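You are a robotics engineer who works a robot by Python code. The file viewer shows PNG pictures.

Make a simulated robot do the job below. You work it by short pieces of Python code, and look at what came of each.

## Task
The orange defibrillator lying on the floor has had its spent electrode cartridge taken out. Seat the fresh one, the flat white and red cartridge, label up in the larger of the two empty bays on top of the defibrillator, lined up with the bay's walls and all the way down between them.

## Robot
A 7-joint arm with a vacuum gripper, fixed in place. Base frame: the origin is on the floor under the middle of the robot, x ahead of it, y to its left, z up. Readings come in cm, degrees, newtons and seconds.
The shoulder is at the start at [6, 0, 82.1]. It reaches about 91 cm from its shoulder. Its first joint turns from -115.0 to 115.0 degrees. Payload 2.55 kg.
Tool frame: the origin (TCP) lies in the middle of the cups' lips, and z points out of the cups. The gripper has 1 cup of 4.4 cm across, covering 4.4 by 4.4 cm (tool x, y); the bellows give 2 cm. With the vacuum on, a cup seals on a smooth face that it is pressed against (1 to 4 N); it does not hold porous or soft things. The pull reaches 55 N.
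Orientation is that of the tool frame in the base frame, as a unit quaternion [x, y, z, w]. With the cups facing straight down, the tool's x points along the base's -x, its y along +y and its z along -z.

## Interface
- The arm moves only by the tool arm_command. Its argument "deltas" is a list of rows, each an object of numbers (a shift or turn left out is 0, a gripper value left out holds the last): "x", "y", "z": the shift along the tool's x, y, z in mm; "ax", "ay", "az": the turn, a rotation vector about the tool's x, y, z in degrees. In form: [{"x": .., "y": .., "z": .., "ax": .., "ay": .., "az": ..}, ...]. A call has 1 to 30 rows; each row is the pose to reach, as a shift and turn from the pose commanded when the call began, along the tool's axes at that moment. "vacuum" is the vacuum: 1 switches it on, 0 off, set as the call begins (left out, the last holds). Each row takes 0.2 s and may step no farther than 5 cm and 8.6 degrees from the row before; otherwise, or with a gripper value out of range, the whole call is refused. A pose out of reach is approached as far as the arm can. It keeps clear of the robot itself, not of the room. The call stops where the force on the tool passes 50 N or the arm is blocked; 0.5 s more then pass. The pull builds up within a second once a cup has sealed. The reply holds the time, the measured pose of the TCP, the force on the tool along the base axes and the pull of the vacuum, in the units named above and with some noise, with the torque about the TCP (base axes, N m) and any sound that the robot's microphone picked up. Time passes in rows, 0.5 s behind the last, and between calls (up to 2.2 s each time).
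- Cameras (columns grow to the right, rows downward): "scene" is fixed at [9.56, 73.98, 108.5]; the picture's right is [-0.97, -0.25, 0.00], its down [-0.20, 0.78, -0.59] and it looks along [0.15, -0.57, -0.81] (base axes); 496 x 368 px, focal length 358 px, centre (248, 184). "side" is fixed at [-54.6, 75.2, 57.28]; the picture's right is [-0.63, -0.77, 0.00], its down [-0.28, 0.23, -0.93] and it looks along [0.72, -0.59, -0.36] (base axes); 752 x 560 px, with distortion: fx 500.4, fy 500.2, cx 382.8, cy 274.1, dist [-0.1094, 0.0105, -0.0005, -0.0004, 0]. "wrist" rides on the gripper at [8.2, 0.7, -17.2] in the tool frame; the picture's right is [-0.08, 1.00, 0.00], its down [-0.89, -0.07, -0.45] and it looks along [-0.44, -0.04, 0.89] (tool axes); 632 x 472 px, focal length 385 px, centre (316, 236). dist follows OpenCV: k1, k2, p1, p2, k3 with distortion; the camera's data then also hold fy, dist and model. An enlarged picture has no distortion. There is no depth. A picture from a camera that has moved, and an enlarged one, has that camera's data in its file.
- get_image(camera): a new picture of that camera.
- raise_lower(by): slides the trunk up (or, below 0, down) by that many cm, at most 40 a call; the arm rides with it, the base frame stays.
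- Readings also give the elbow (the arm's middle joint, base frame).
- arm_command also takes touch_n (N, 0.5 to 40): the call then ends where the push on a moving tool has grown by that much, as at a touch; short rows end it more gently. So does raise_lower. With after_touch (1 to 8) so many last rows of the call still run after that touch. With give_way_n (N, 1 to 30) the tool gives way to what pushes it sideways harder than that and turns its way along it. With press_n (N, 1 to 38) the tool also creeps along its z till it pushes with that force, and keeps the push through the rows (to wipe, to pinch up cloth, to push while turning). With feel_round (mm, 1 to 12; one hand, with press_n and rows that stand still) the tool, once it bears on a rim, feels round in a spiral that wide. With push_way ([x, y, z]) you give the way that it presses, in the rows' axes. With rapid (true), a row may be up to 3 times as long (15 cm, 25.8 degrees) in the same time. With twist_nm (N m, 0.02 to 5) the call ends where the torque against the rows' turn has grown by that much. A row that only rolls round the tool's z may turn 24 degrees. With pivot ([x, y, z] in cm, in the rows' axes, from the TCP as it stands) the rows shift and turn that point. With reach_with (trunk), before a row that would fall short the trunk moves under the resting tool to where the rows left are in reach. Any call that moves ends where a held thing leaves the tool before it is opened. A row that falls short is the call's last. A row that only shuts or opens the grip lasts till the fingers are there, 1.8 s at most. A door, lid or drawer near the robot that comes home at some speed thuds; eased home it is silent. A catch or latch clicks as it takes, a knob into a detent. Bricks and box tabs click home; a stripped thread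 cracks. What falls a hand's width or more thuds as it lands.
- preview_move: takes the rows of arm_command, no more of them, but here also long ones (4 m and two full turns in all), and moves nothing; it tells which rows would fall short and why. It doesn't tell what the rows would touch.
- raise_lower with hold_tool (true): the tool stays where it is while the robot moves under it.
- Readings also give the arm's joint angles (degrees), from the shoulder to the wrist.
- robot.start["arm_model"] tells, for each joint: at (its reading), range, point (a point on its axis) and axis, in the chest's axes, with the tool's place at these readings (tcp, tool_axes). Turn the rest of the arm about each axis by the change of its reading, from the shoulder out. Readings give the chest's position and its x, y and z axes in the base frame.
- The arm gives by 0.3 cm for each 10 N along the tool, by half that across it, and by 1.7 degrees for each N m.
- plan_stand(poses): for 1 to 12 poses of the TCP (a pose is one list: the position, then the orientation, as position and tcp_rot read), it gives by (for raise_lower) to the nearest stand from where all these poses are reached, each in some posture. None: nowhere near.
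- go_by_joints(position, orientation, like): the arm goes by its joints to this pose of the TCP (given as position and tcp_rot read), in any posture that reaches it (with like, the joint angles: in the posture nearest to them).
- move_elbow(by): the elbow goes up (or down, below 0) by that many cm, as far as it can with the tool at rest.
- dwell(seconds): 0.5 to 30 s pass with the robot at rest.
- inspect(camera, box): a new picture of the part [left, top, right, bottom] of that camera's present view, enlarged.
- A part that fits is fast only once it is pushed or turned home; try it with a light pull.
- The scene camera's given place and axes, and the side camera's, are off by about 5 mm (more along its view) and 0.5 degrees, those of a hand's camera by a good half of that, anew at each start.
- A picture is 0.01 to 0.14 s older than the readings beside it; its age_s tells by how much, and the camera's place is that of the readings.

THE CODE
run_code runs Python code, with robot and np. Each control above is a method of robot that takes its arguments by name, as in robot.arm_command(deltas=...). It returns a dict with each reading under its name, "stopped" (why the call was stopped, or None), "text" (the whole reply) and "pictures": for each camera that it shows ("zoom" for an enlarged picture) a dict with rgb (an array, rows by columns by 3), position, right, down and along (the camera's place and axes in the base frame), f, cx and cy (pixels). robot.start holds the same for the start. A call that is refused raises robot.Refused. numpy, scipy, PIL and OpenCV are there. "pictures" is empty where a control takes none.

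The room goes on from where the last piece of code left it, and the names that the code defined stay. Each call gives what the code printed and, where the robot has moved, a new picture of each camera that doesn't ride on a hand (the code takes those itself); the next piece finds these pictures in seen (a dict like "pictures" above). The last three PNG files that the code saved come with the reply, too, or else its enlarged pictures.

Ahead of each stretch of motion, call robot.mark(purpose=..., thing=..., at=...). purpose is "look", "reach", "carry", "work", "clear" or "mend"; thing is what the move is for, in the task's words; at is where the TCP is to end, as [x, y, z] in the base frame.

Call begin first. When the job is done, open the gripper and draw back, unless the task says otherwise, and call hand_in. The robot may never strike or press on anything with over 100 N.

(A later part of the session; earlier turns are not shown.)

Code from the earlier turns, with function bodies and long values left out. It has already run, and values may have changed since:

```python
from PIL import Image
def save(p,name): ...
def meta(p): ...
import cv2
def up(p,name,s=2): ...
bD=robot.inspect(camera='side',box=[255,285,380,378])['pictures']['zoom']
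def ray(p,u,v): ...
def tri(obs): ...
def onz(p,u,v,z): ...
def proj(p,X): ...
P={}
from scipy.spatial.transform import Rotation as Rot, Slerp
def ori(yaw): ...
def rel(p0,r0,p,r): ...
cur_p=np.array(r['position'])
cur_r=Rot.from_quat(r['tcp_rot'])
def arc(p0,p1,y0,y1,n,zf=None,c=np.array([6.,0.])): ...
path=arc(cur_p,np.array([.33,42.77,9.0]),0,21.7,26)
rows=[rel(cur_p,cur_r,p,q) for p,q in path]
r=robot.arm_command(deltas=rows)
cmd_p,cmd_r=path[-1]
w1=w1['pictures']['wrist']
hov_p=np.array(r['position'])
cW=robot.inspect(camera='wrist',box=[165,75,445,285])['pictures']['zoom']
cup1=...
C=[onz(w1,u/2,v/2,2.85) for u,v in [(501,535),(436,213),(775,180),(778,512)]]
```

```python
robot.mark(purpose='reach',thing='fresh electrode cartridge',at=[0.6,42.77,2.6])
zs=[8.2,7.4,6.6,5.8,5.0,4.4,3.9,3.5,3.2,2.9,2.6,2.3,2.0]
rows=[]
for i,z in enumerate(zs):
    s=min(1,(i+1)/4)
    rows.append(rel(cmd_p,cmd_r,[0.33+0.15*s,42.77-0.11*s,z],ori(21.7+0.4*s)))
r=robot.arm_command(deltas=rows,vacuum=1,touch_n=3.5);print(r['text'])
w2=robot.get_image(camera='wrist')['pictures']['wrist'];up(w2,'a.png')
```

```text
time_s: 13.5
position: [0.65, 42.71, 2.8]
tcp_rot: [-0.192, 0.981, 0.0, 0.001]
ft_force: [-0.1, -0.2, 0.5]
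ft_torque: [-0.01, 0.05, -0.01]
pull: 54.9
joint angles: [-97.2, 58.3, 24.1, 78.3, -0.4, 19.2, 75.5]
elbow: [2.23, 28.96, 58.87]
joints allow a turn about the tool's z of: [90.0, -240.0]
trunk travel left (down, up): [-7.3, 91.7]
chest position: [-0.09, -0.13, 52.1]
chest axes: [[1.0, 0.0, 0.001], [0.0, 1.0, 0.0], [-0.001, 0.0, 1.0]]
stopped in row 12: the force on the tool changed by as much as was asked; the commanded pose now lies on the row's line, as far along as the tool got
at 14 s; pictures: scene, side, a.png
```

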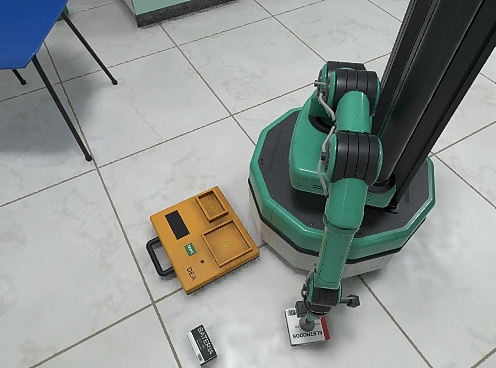

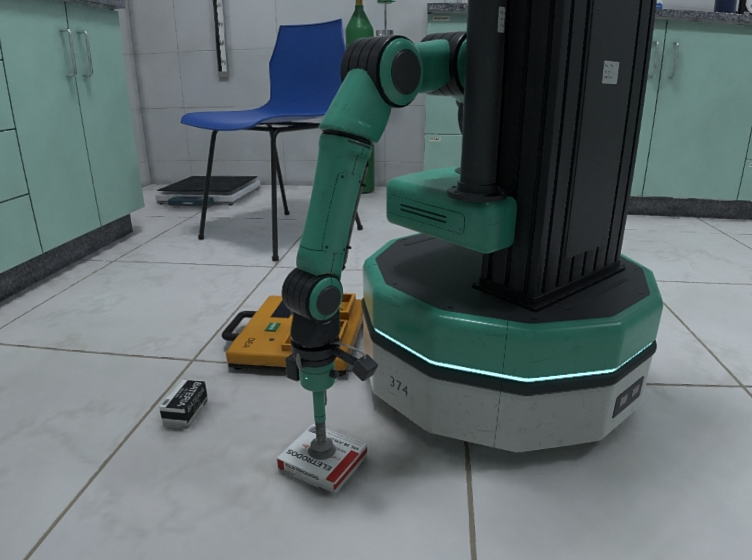

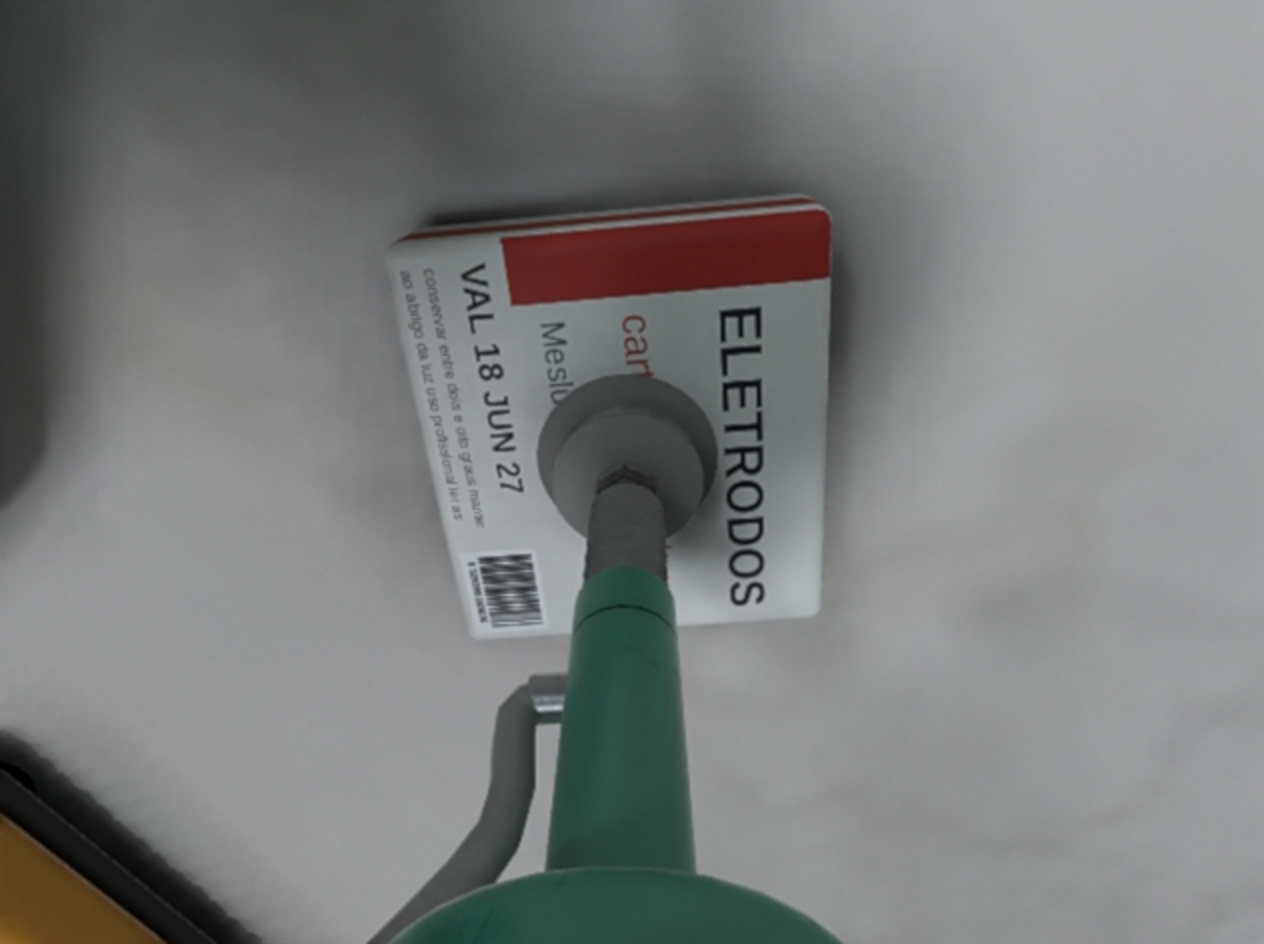

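```python
grasp_p=np.array(r['position']);grasp_r=Rot.from_quat(r['tcp_rot'])
gW=robot.inspect(camera='wrist',box=[140,75,480,330])['pictures']['zoom']
cmd_p=np.array([0.48,42.66,2.8]);cmd_r=ori(22.1)
goal=np.array([29.25,25.6,11.8]);gy=-45.2
def sm(t): t=np.clip(t,0,1);return t*t*(3-2*t)
a0=np.arctan2(cmd_p[1],cmd_p[0]);a1=np.arctan2(goal[1],goal[0]);q0=np.hypot(*cmd_p[:2]);q1=np.hypot(*goal[:2])
n=26;path=[]
for i in range(1,n+1):
    t=i/n;s=sm((t-0.12)/0.84)
    a=a0+(a1-a0)*s;q=q0+(q1-q0)*s**2
    z=cmd_p[2]+(14.5-cmd_p[2])*sm(t/0.42)+(goal[2]-14.5)*sm((t-0.7)/0.3)
    path.append((np.array([q*np.cos(a),q*np.sin(a),z]),ori(22.1+(gy-22.1)*s)))
rows=[rel(cmd_p,cmd_r,p,q) for p,q in path]
pv=robot.preview_move(deltas=rows)['text'];print(pv)
if 'every row is in reach' in pv:
    robot.mark(purpose='carry',thing='fresh electrode cartridge',at=[float(x) for x in goal])
    r=robot.arm_command(deltas=rows);print(r['text'])
    cmd_p,cmd_r=path[-1]
    hW=robot.inspect(camera='wrist',box=[140,55,500,325])['pictures']['zoom']
    hS=robot.inspect(camera='scene',box=[186,205,268,266])['pictures']['zoom']
    hD=robot.inspect(camera='side',box=[255,285,380,378])['pictures']['zoom']
    up(hW,'a.png');up(hS,'b.png');up(hD,'c.png')
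```

```text
every row is in reach
time_s: 19.0
position: [29.41, 25.76, 11.81]
tcp_rot: [0.386, 0.923, 0.001, 0.003]
ft_force: [-0.7, -0.6, -0.8]
ft_torque: [-0.02, 0.03, 0.01]
pull: 55.1
joint angles: [-47.8, 32.5, 31.0, 103.5, -0.5, 12.7, 93.6]
elbow: [22.15, 17.63, 69.24]
joints allow a turn about the tool's z of: [80.0, -260.0]
trunk travel left (down, up): [-7.3, 91.7]
chest position: [-0.13, -0.11, 52.11]
chest axes: [[1.0, 0.0, 0.0017], [0.0, 1.0, -0.0005], [-0.0017, 0.0005, 1.0]]
at 19 s; pictures: scene, side, a.png, b.png, c.png
```

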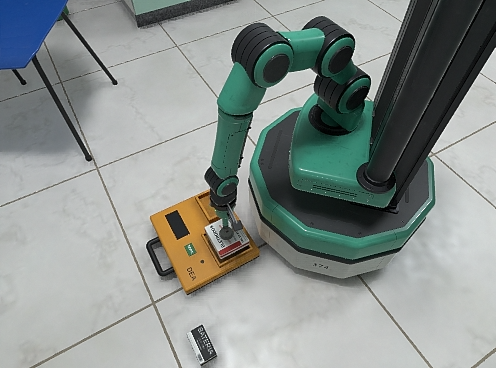

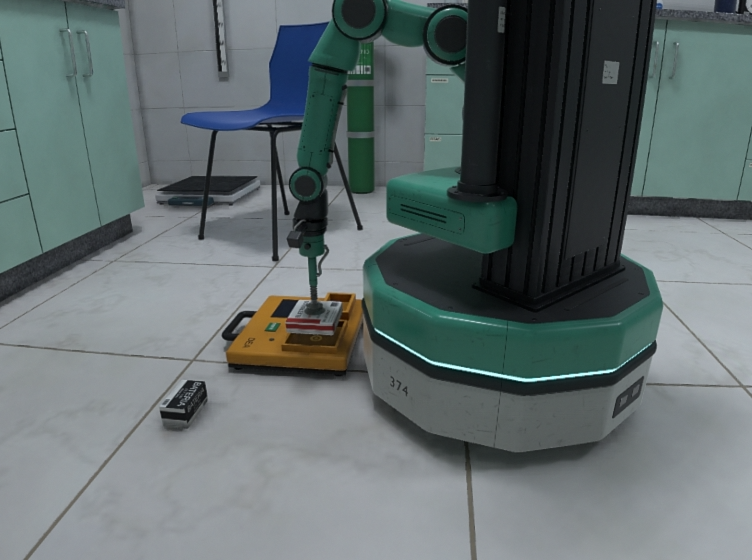

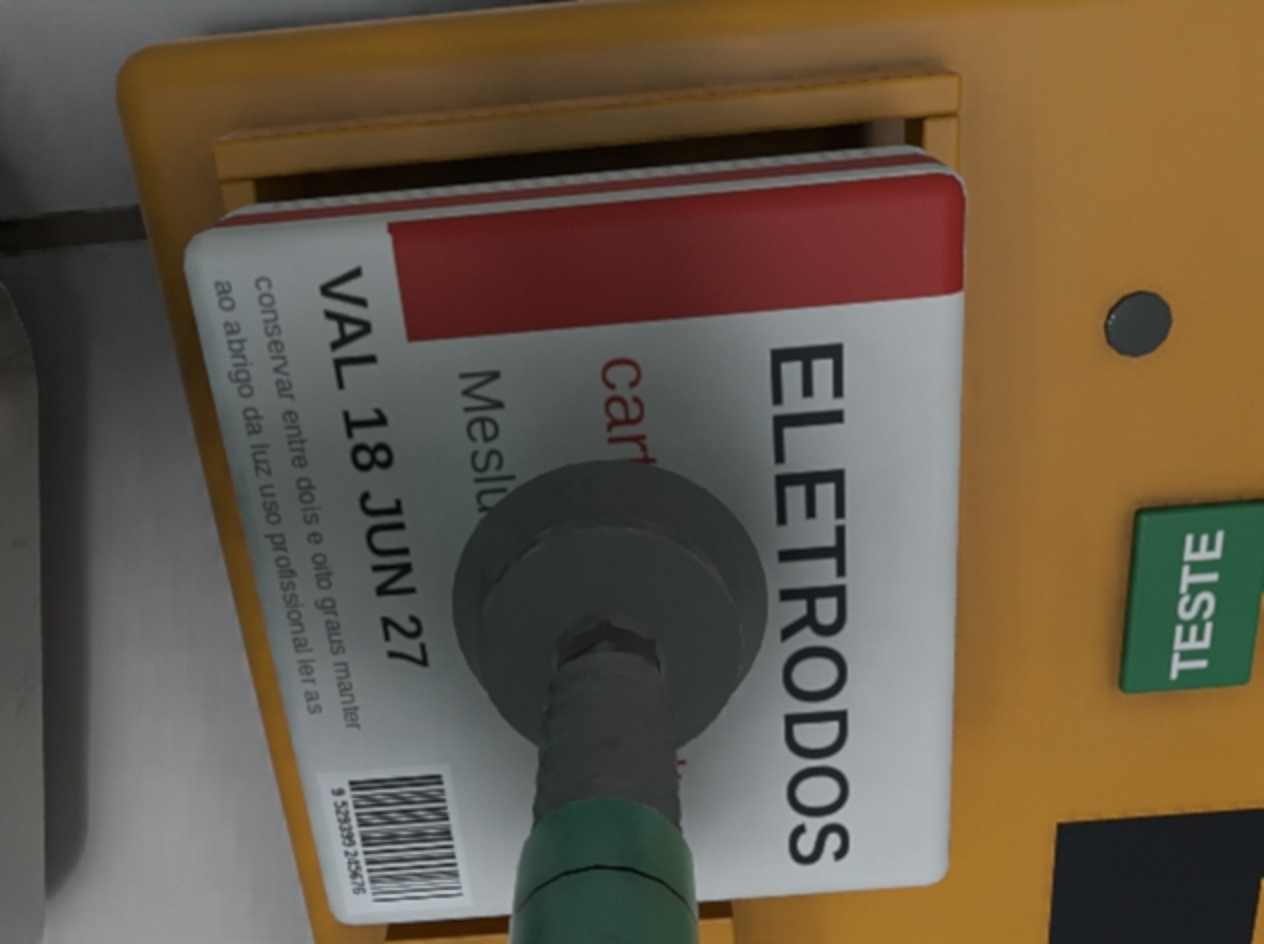

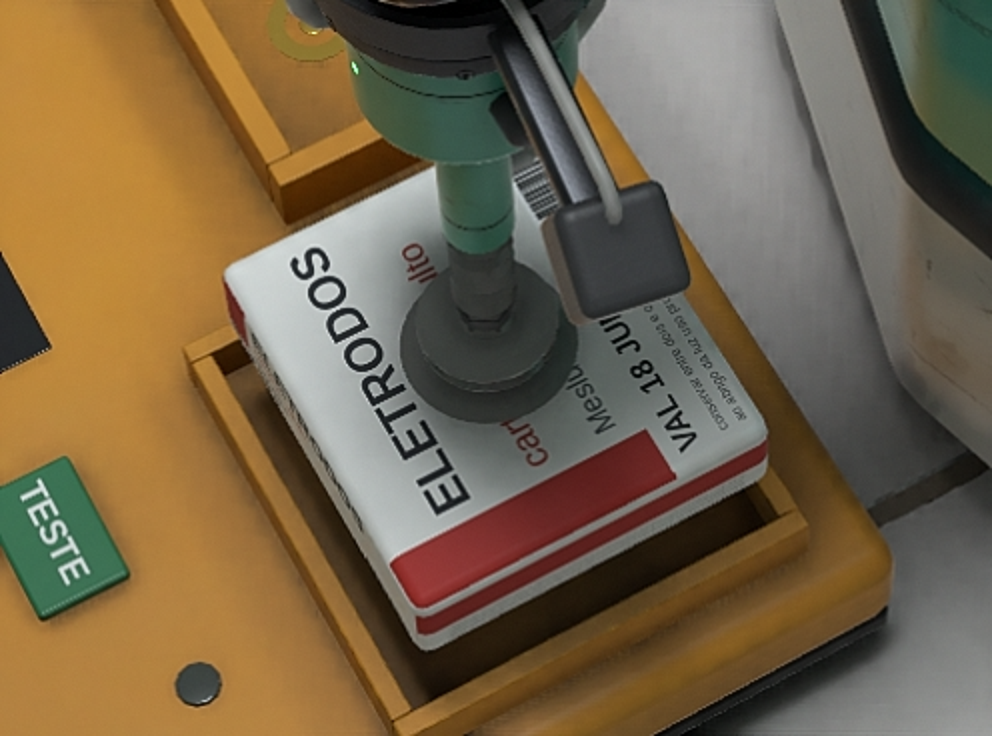

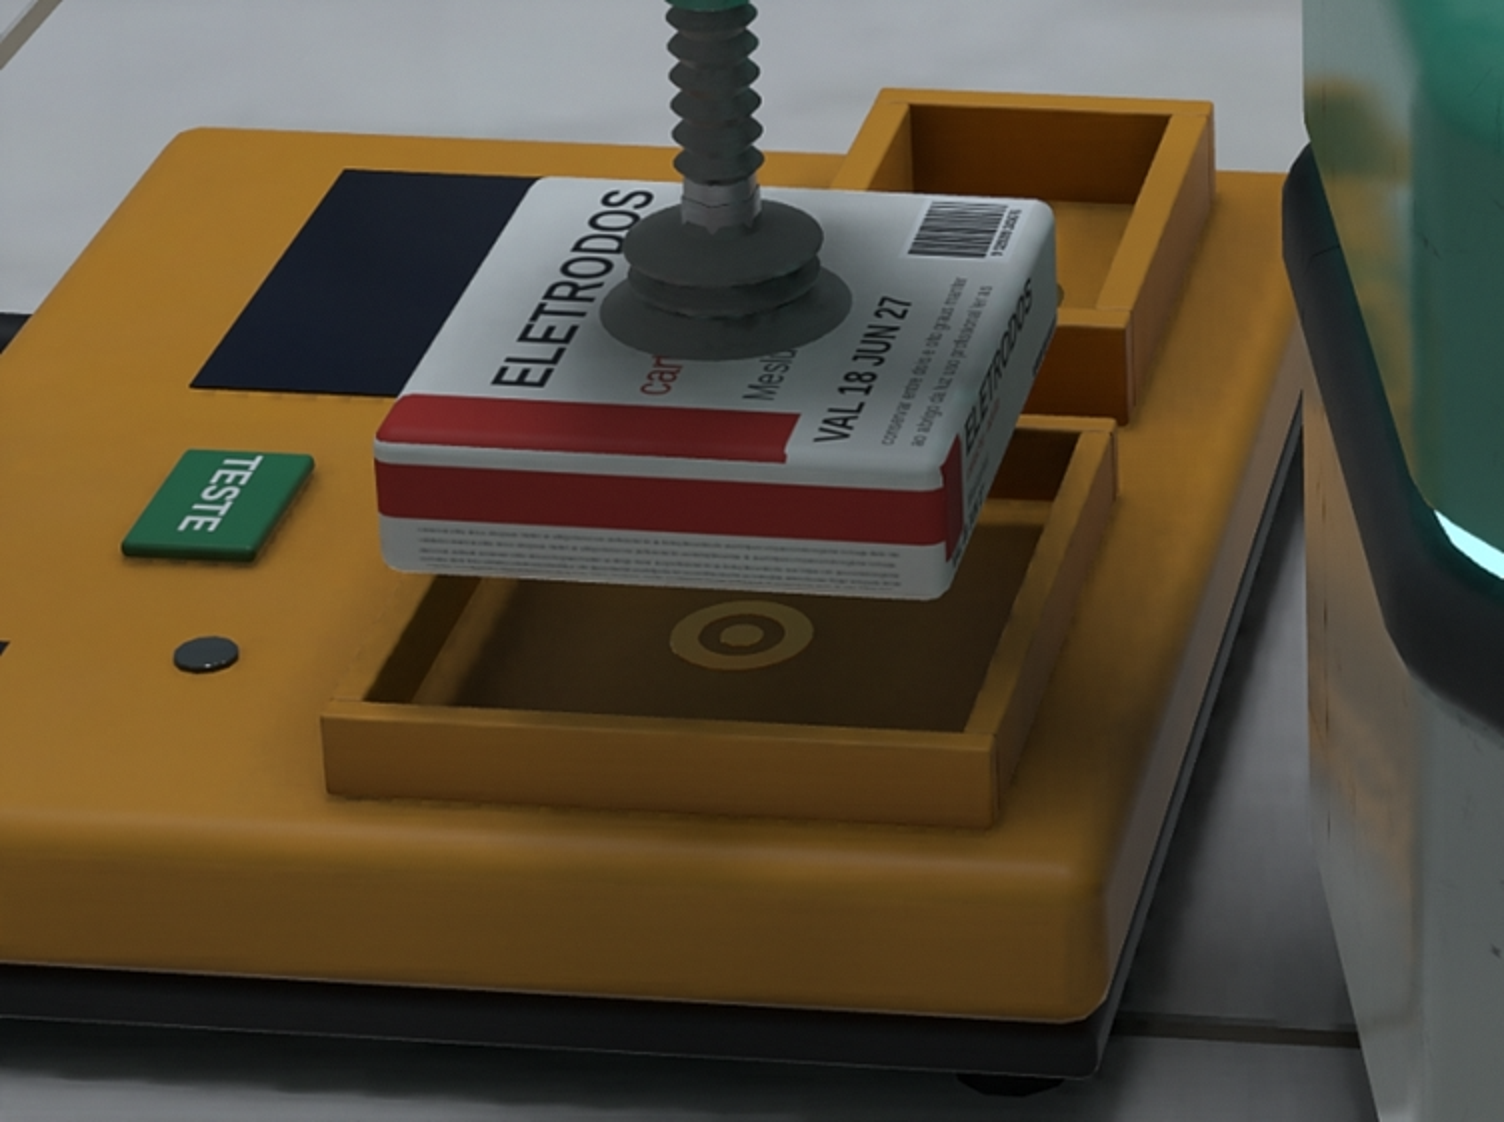

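```python
bc=np.mean([P['bay_in_'+k] for k in 'ABCD']+[P['bay_out_'+k] for k in 'ABCD'],0)
Rb=Rot.from_euler('z',-45.3,degrees=True)
def inb(X): return Rb.inv().apply(np.array(X)-[bc[0],bc[1],0])
cc=np.mean([P['c'+k] for k in 'ABCD'],0);Rc=Rot.from_euler('z',21.9,degrees=True)
print('red1 in cartridge',Rc.inv().apply(P['red1']-cc), 'corners',[Rc.inv().apply(P['c'+k]-cc) for k in 'ABCD'])
for k,(a,b) in {'red1':((646,429),(800,414)),'cup':((490,342),(726,307)),'cD':((222,268),(533,175)),'cB':((771,433),(944,475)),'cC':((418,610),(372,442))}.items():
    X,e=tri([(hS,a[0]/2,a[1]/2),(hD,b[0]/2,b[1]/2)]);print(k,inb(X),e)
print('wrist bay')
for zz in (6.6,6.75):
  for k,uv in {'inC':(254,178),'inD':(923,118),'outC':(215,141),'outD':(960,74)}.items(): print(zz,k,inb(onz(hW,uv[0]/2,uv[1]/2,zz)))
print('wrist cart')
zt=r['position'][2]
for k,uv in {'cB':(181,238),'cC':(965,168),'cD':(948,881),'cA':(333,926)}.items(): print(k,inb(onz(hW,uv[0]/2,uv[1]/2,zt-0.2)))
print('red1',inb(onz(hW,408/2,342/2,zt)))
for k,uv in {'bB':(240,206),'bC':(910,145)}.items(): print(k,inb(onz(hW,uv[0]/2,uv[1]/2,zt-2.7)))
print('tcp',inb(r['position']))
```

```text
red1 in cartridge [-3.99 -2.19  0.18] corners [array([ 5.46, -4.94, -0.08]), array([-5.42, -4.93,  0.09]), array([-5.5 ,  4.97,  0.12]), array([ 5.45,  4.9 , -0.13])]
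red1 [-4.22 -2.35 11.93] [0.1, 0.1]
cup [-0.16 -0.11 11.95] [0.12, 0.12]
cD [ 5.1   4.8  11.96] [0.14, 0.14]
cB [-5.72 -5.1  11.63] [0.04, 0.04]
cC [-5.6   4.77 11.71] [0.11, 0.11]
wrist bay
6.6 inC [-5.47 -5.01  6.6 ]
6.6 inD [-5.5   5.59  6.6 ]
6.6 outC [-6.07 -5.51  6.6 ]
6.6 outD [-6.1   6.15  6.6 ]
6.75 inC [-5.49 -4.97  6.75]
6.75 inD [-5.52  5.56  6.75]
6.75 outC [-6.09 -5.47  6.75]
6.75 outD [-6.11  6.11  6.75]
wrist cart
cB [-5.43 -4.75 11.61]
cC [-5.46  5.07 11.61]
cD [ 5.43  5.17 11.61]
cA [ 5.49 -4.76 11.61]
red1 [-3.93 -2.07 11.81]
bB [-5.41 -4.63  9.11]
bC [-5.45  4.89  9.11]
tcp [ 0.02  0.36 11.81]
at 19 s; pictures: none, as the robot has not moved
```

```python
corr=Rb.apply([0.22,0.13,0])
tgt=cmd_p+corr
robot.mark(purpose='carry',thing='fresh electrode cartridge',at=[float(tgt[0]+.15),float(tgt[1]+.15),8.0])
zs=[11.5,11.1,10.7,10.3,10.0,9.7,9.4,9.1,8.8,8.55,8.3,8.1,7.9,7.7,7.5,7.3]
rows=[]
for i,z in enumerate(zs):
    s=min(1,(i+1)/3);p=cmd_p+corr*s;p[2]=z
    rows.append(rel(cmd_p,cmd_r,p,cmd_r))
r=robot.arm_command(deltas=rows,touch_n=5);print(r['text'])
def look3():
    W=robot.inspect(camera='wrist',box=[125,55,515,346])['pictures']['zoom']
    S=robot.inspect(camera='scene',box=[186,213,268,274])['pictures']['zoom']
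    D=robot.inspect(camera='side',box=[255,285,380,378])['pictures']['zoom']
    up(W,'a.png');up(S,'b.png');up(D,'c.png');return W,S,D
sW,sS,sD=look3()
```

```text
time_s: 22.7
position: [29.51, 25.55, 7.89]
tcp_rot: [0.384, 0.923, 0.001, 0.001]
ft_force: [-0.4, -0.4, -0.1]
ft_torque: [-0.02, 0.08, 0.01]
pull: 55.0
joint angles: [-47.4, 39.4, 32.4, 98.5, 0.0, 9.7, 92.5]
elbow: [23.67, 19.3, 65.55]
joints allow a turn about the tool's z of: [80.0, -260.0]
trunk travel left (down, up): [-7.3, 91.7]
chest position: [-0.12, -0.1, 52.11]
chest axes: [[1.0, 0.0, 0.0016], [0.0, 1.0, -0.0005], [-0.0016, 0.0005, 1.0]]
stopped in row 16: the force on the tool changed by as much as was asked; the commanded pose now lies on the row's line, as far along as the tool got
at 23 s; pictures: scene, side, a.png, b.png, c.png
```

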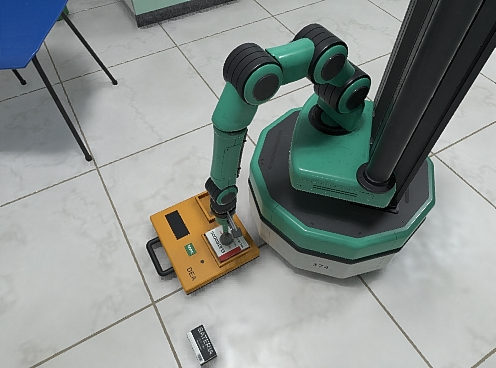

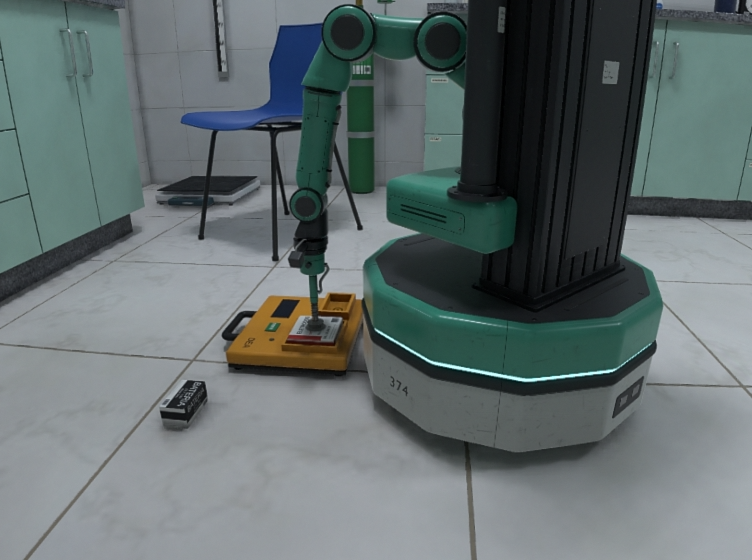

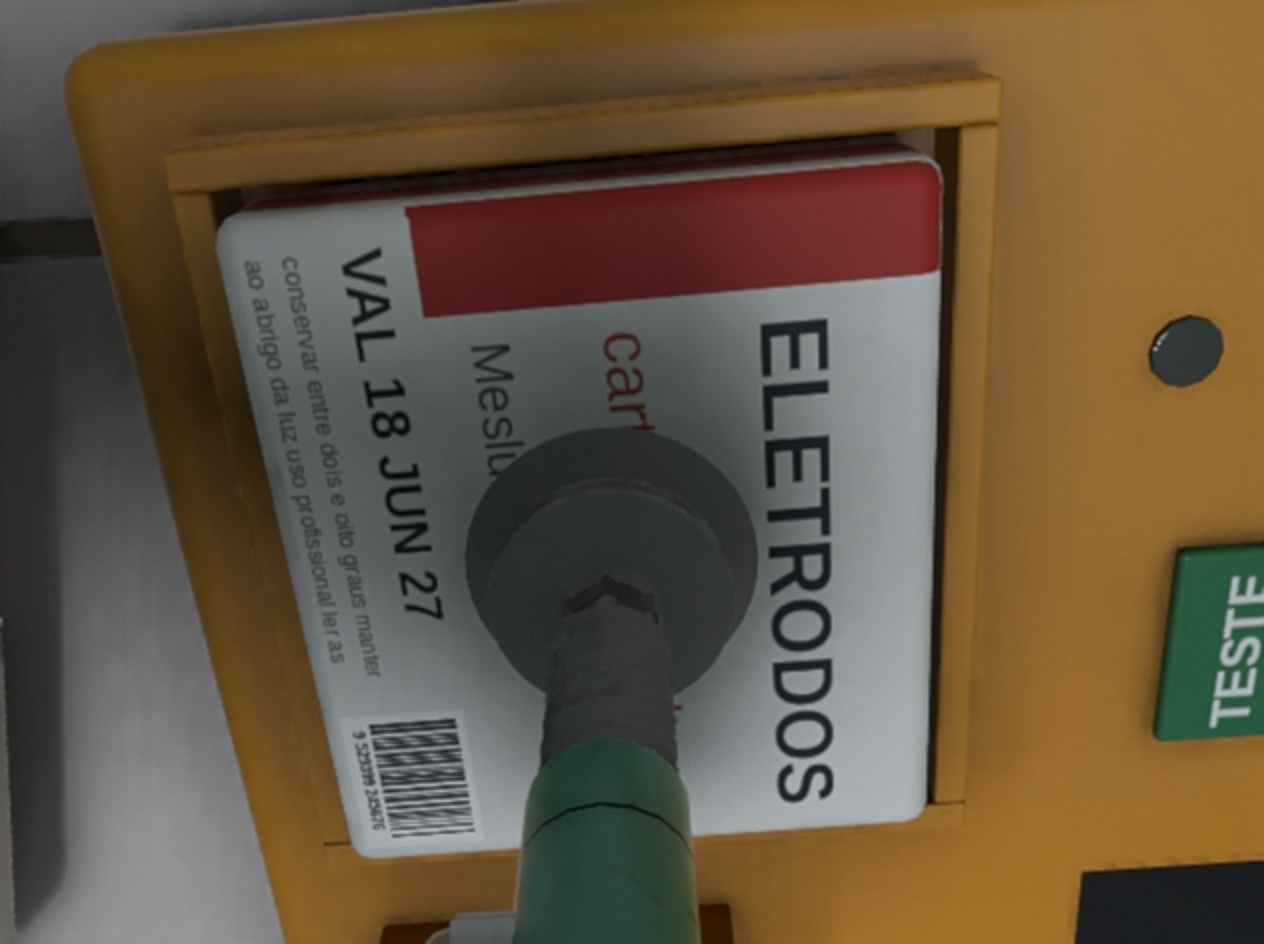

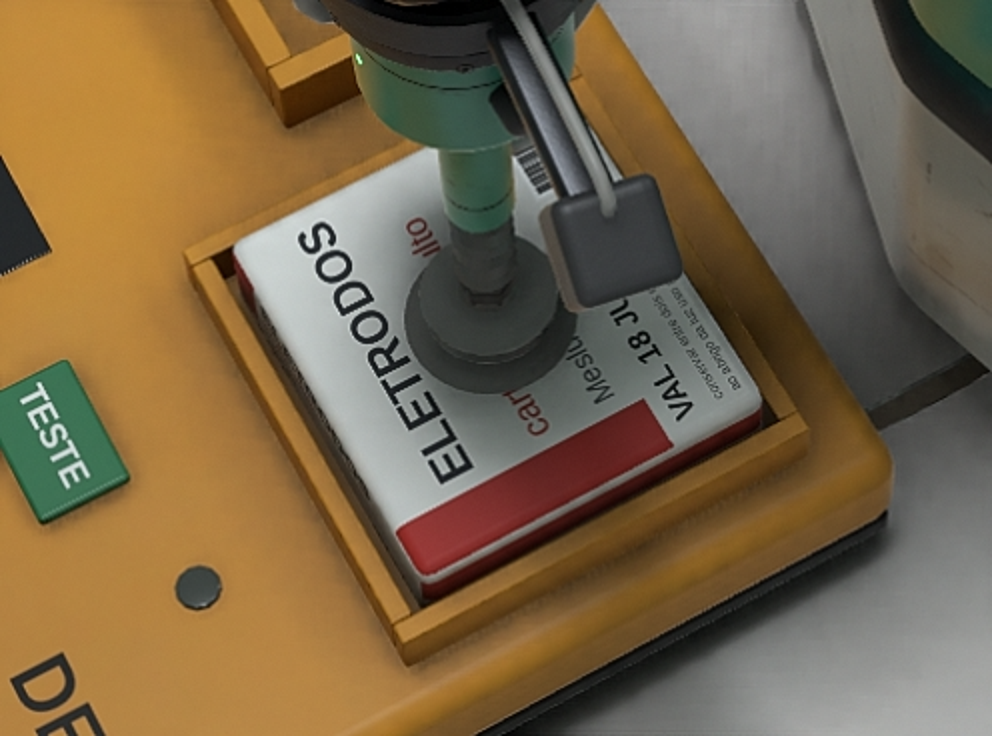

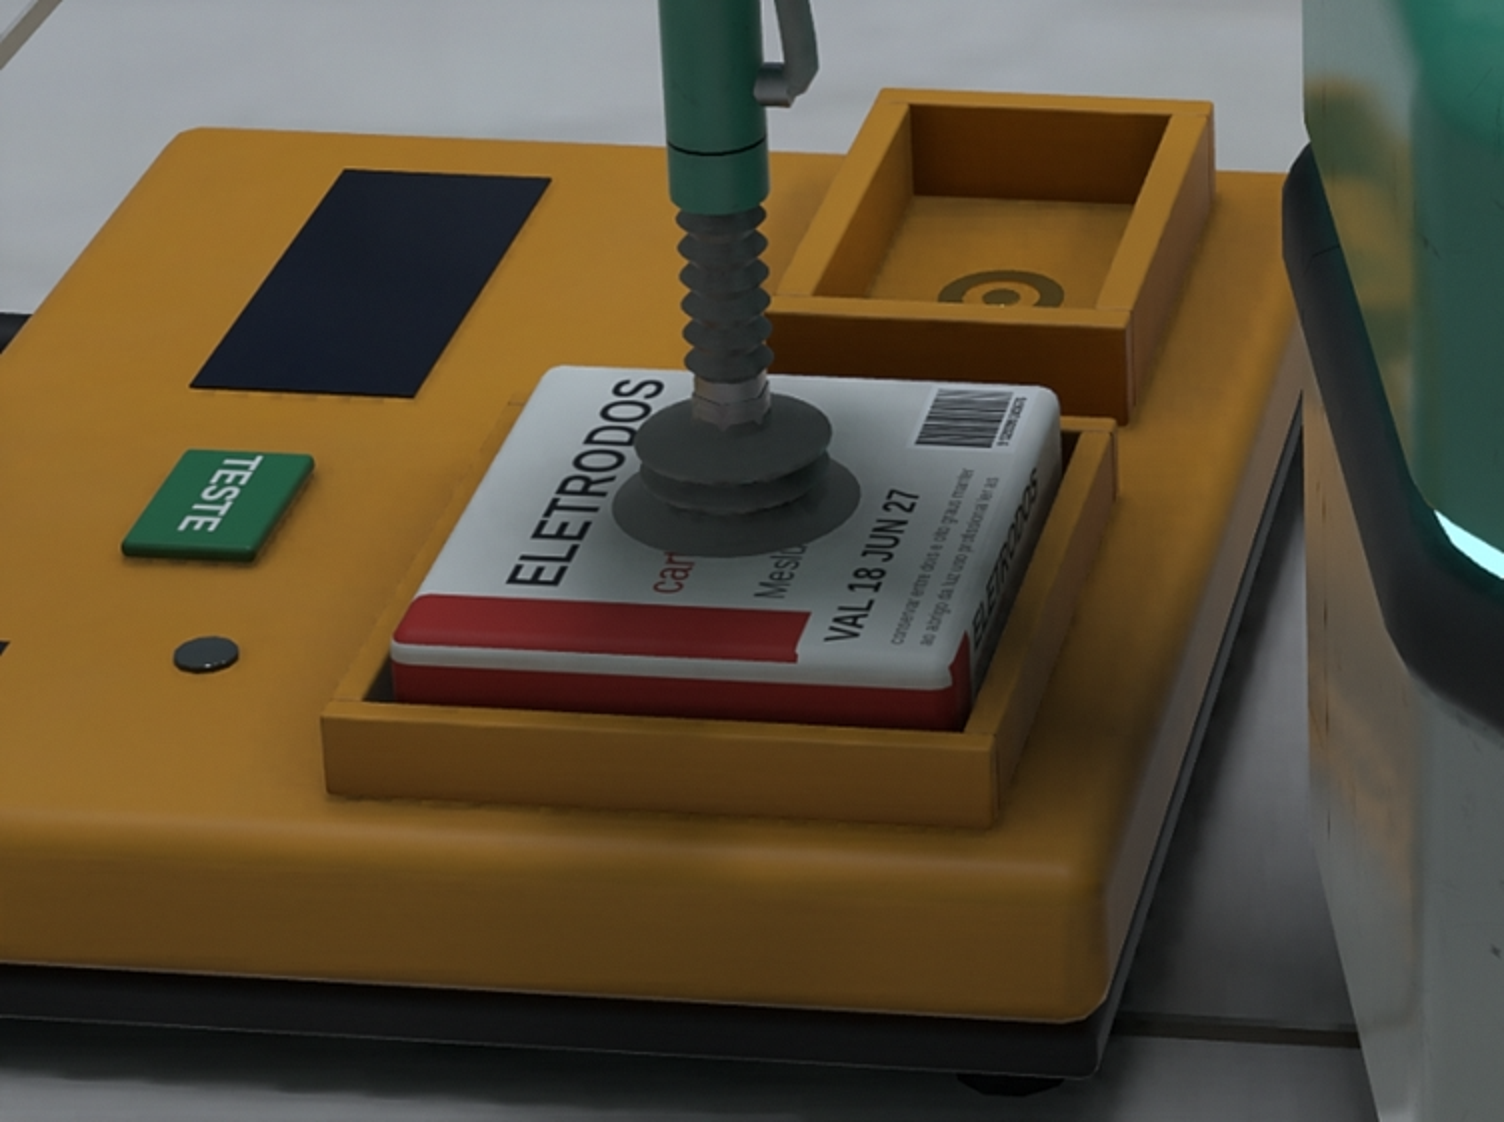

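```python
for k,(a,b) in {'red1':((644,399),(812,613)),'cup':((491,314),(736,504)),'cD':((232,243),(546,364)),'cB':((765,402),(953,673)),'cC':((422,578),(388,640))}.items():
    X,e=tri([(sS,a[0]/2,a[1]/2),(sD,b[0]/2,b[1]/2)]);print(k,inb(X),e)
print('expected top',P['ring'][2]+2.9)
# side-camera-only check: heights of the near face's top (lower edge of top red patch) and bottom
def onx(p,u,v,x):
    o,d=ray(p,u/2,v/2);o=inb(o);d=Rb.inv().apply(d);return o+d*(x-o[0])/d[0]
top_h=onx(hD,786,463,-5.68);bot_h=onx(hD,786,592,-5.6);top_s=onx(sD,796,663,-5.46)
print(top_h,bot_h,top_s,'bottom now',top_s[2]-(top_h[2]-bot_h[2]),'bay floor',onx(bD,741,635,0),onx(bD,992,826,-6.3))
```

```text
red1 [-4.03 -2.32  7.97] [0.08, 0.08]
cup [ 0.07 -0.05  7.9 ] [0.13, 0.13]
cD [5.27 4.85 7.95] [0.13, 0.13]
cB [-5.53 -5.06  7.74] [0.03, 0.03]
cC [-5.46  4.84  7.8 ] [0.09, 0.09]
expected top 8.133894189522886
[-5.68 -2.33 11.67] [-5.6  -2.2   9.16] [-5.46 -2.28  7.72] bottom now 5.2140747921095 bay floor [0.   0.09 5.19] [-6.3  -5.78  5.22]
at 23 s; pictures: none, as the robot has not moved
```

```python
robot.mark(purpose='clear',thing='fresh electrode cartridge',at=[29.5+2.1,25.55+2.1,24.0])
r=robot.arm_command(deltas=[{}],vacuum=0);print(r['pull'],r['ft_force'])
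if r['pull']<1:
    n=11
    rows=[dict(z=float(-160*sm(i/n)),y=float(30*sm(i/n)**2)) for i in range(1,n+1)]
    r=robot.arm_command(deltas=rows);print(r['text'])
    fW,fS,fD=look3()
```

```text
0.1 [0.6, 0.9, -0.1]
time_s: 25.9
position: [31.75, 27.65, 23.86]
tcp_rot: [0.384, 0.923, 0.0, 0.001]
ft_force: [1.0, 0.2, -0.1]
ft_torque: [0.0, -0.04, -0.03]
pull: 0.0
joint angles: [-47.0, 18.7, 22.9, 106.8, -0.1, 31.5, 92.3]
elbow: [18.45, 13.31, 76.21]
joints allow a turn about the tool's z of: [80.0, -260.0]
trunk travel left (down, up): [-7.3, 91.7]
chest position: [0.01, 0.16, 52.03]
chest axes: [[1.0, 0.0, -0.0003], [0.0, 1.0, -0.0021], [0.0003, 0.0021, 1.0]]
at 26 s; pictures: scene, side, a.png, b.png, c.png
```

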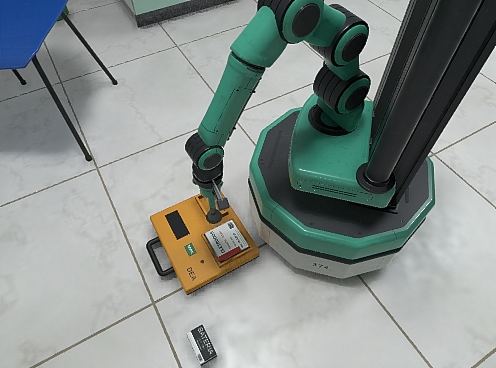

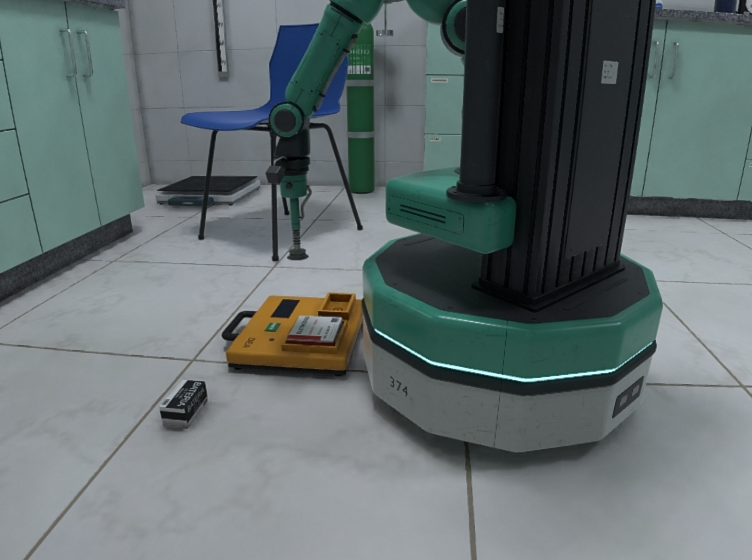

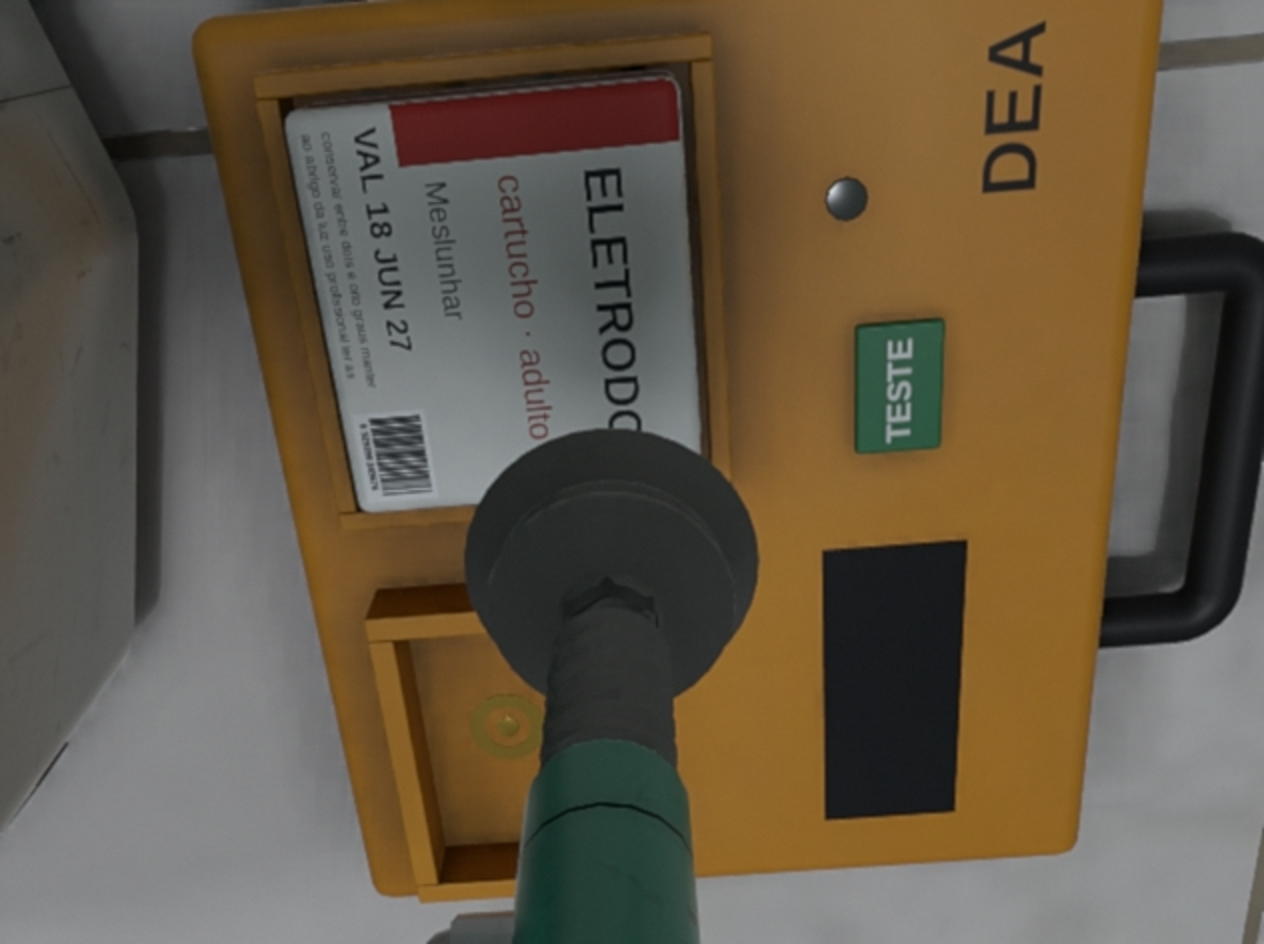

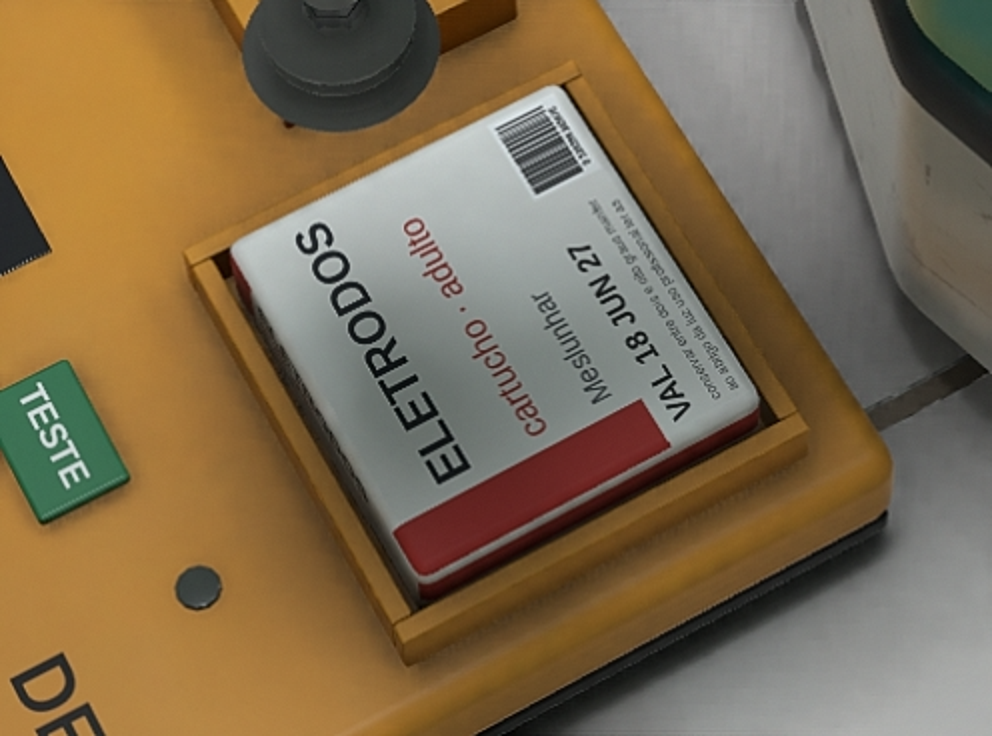

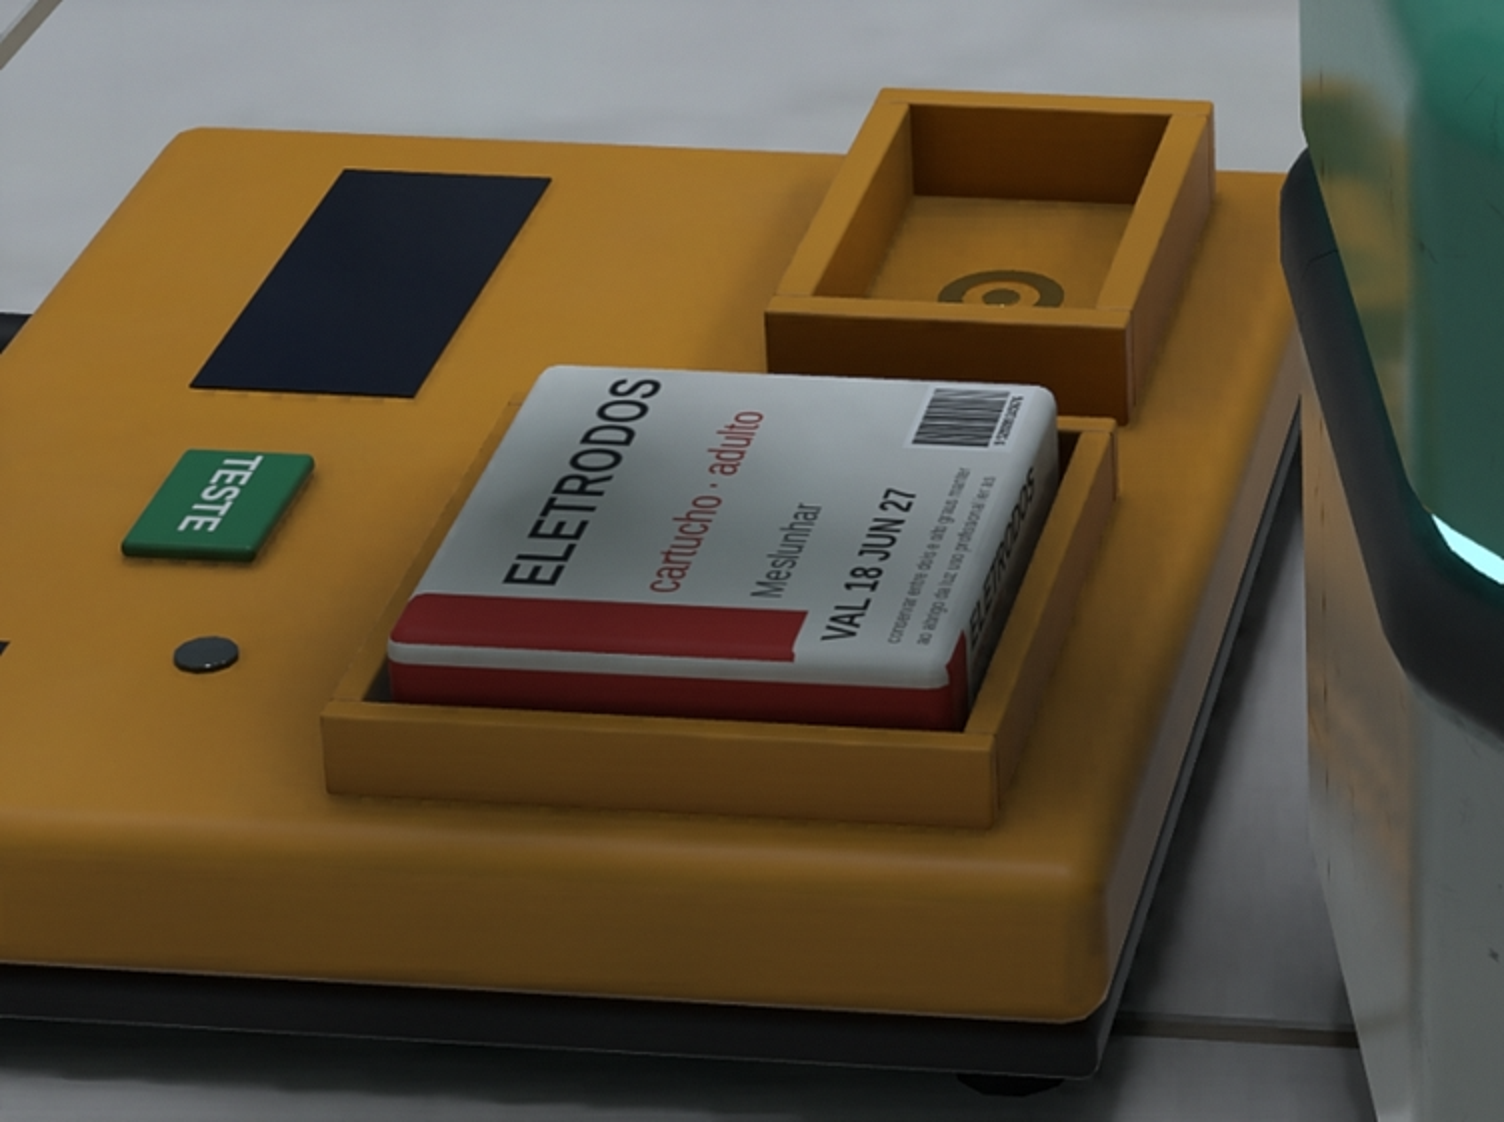

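Request:
hand_in()

```text
Handed in.
```

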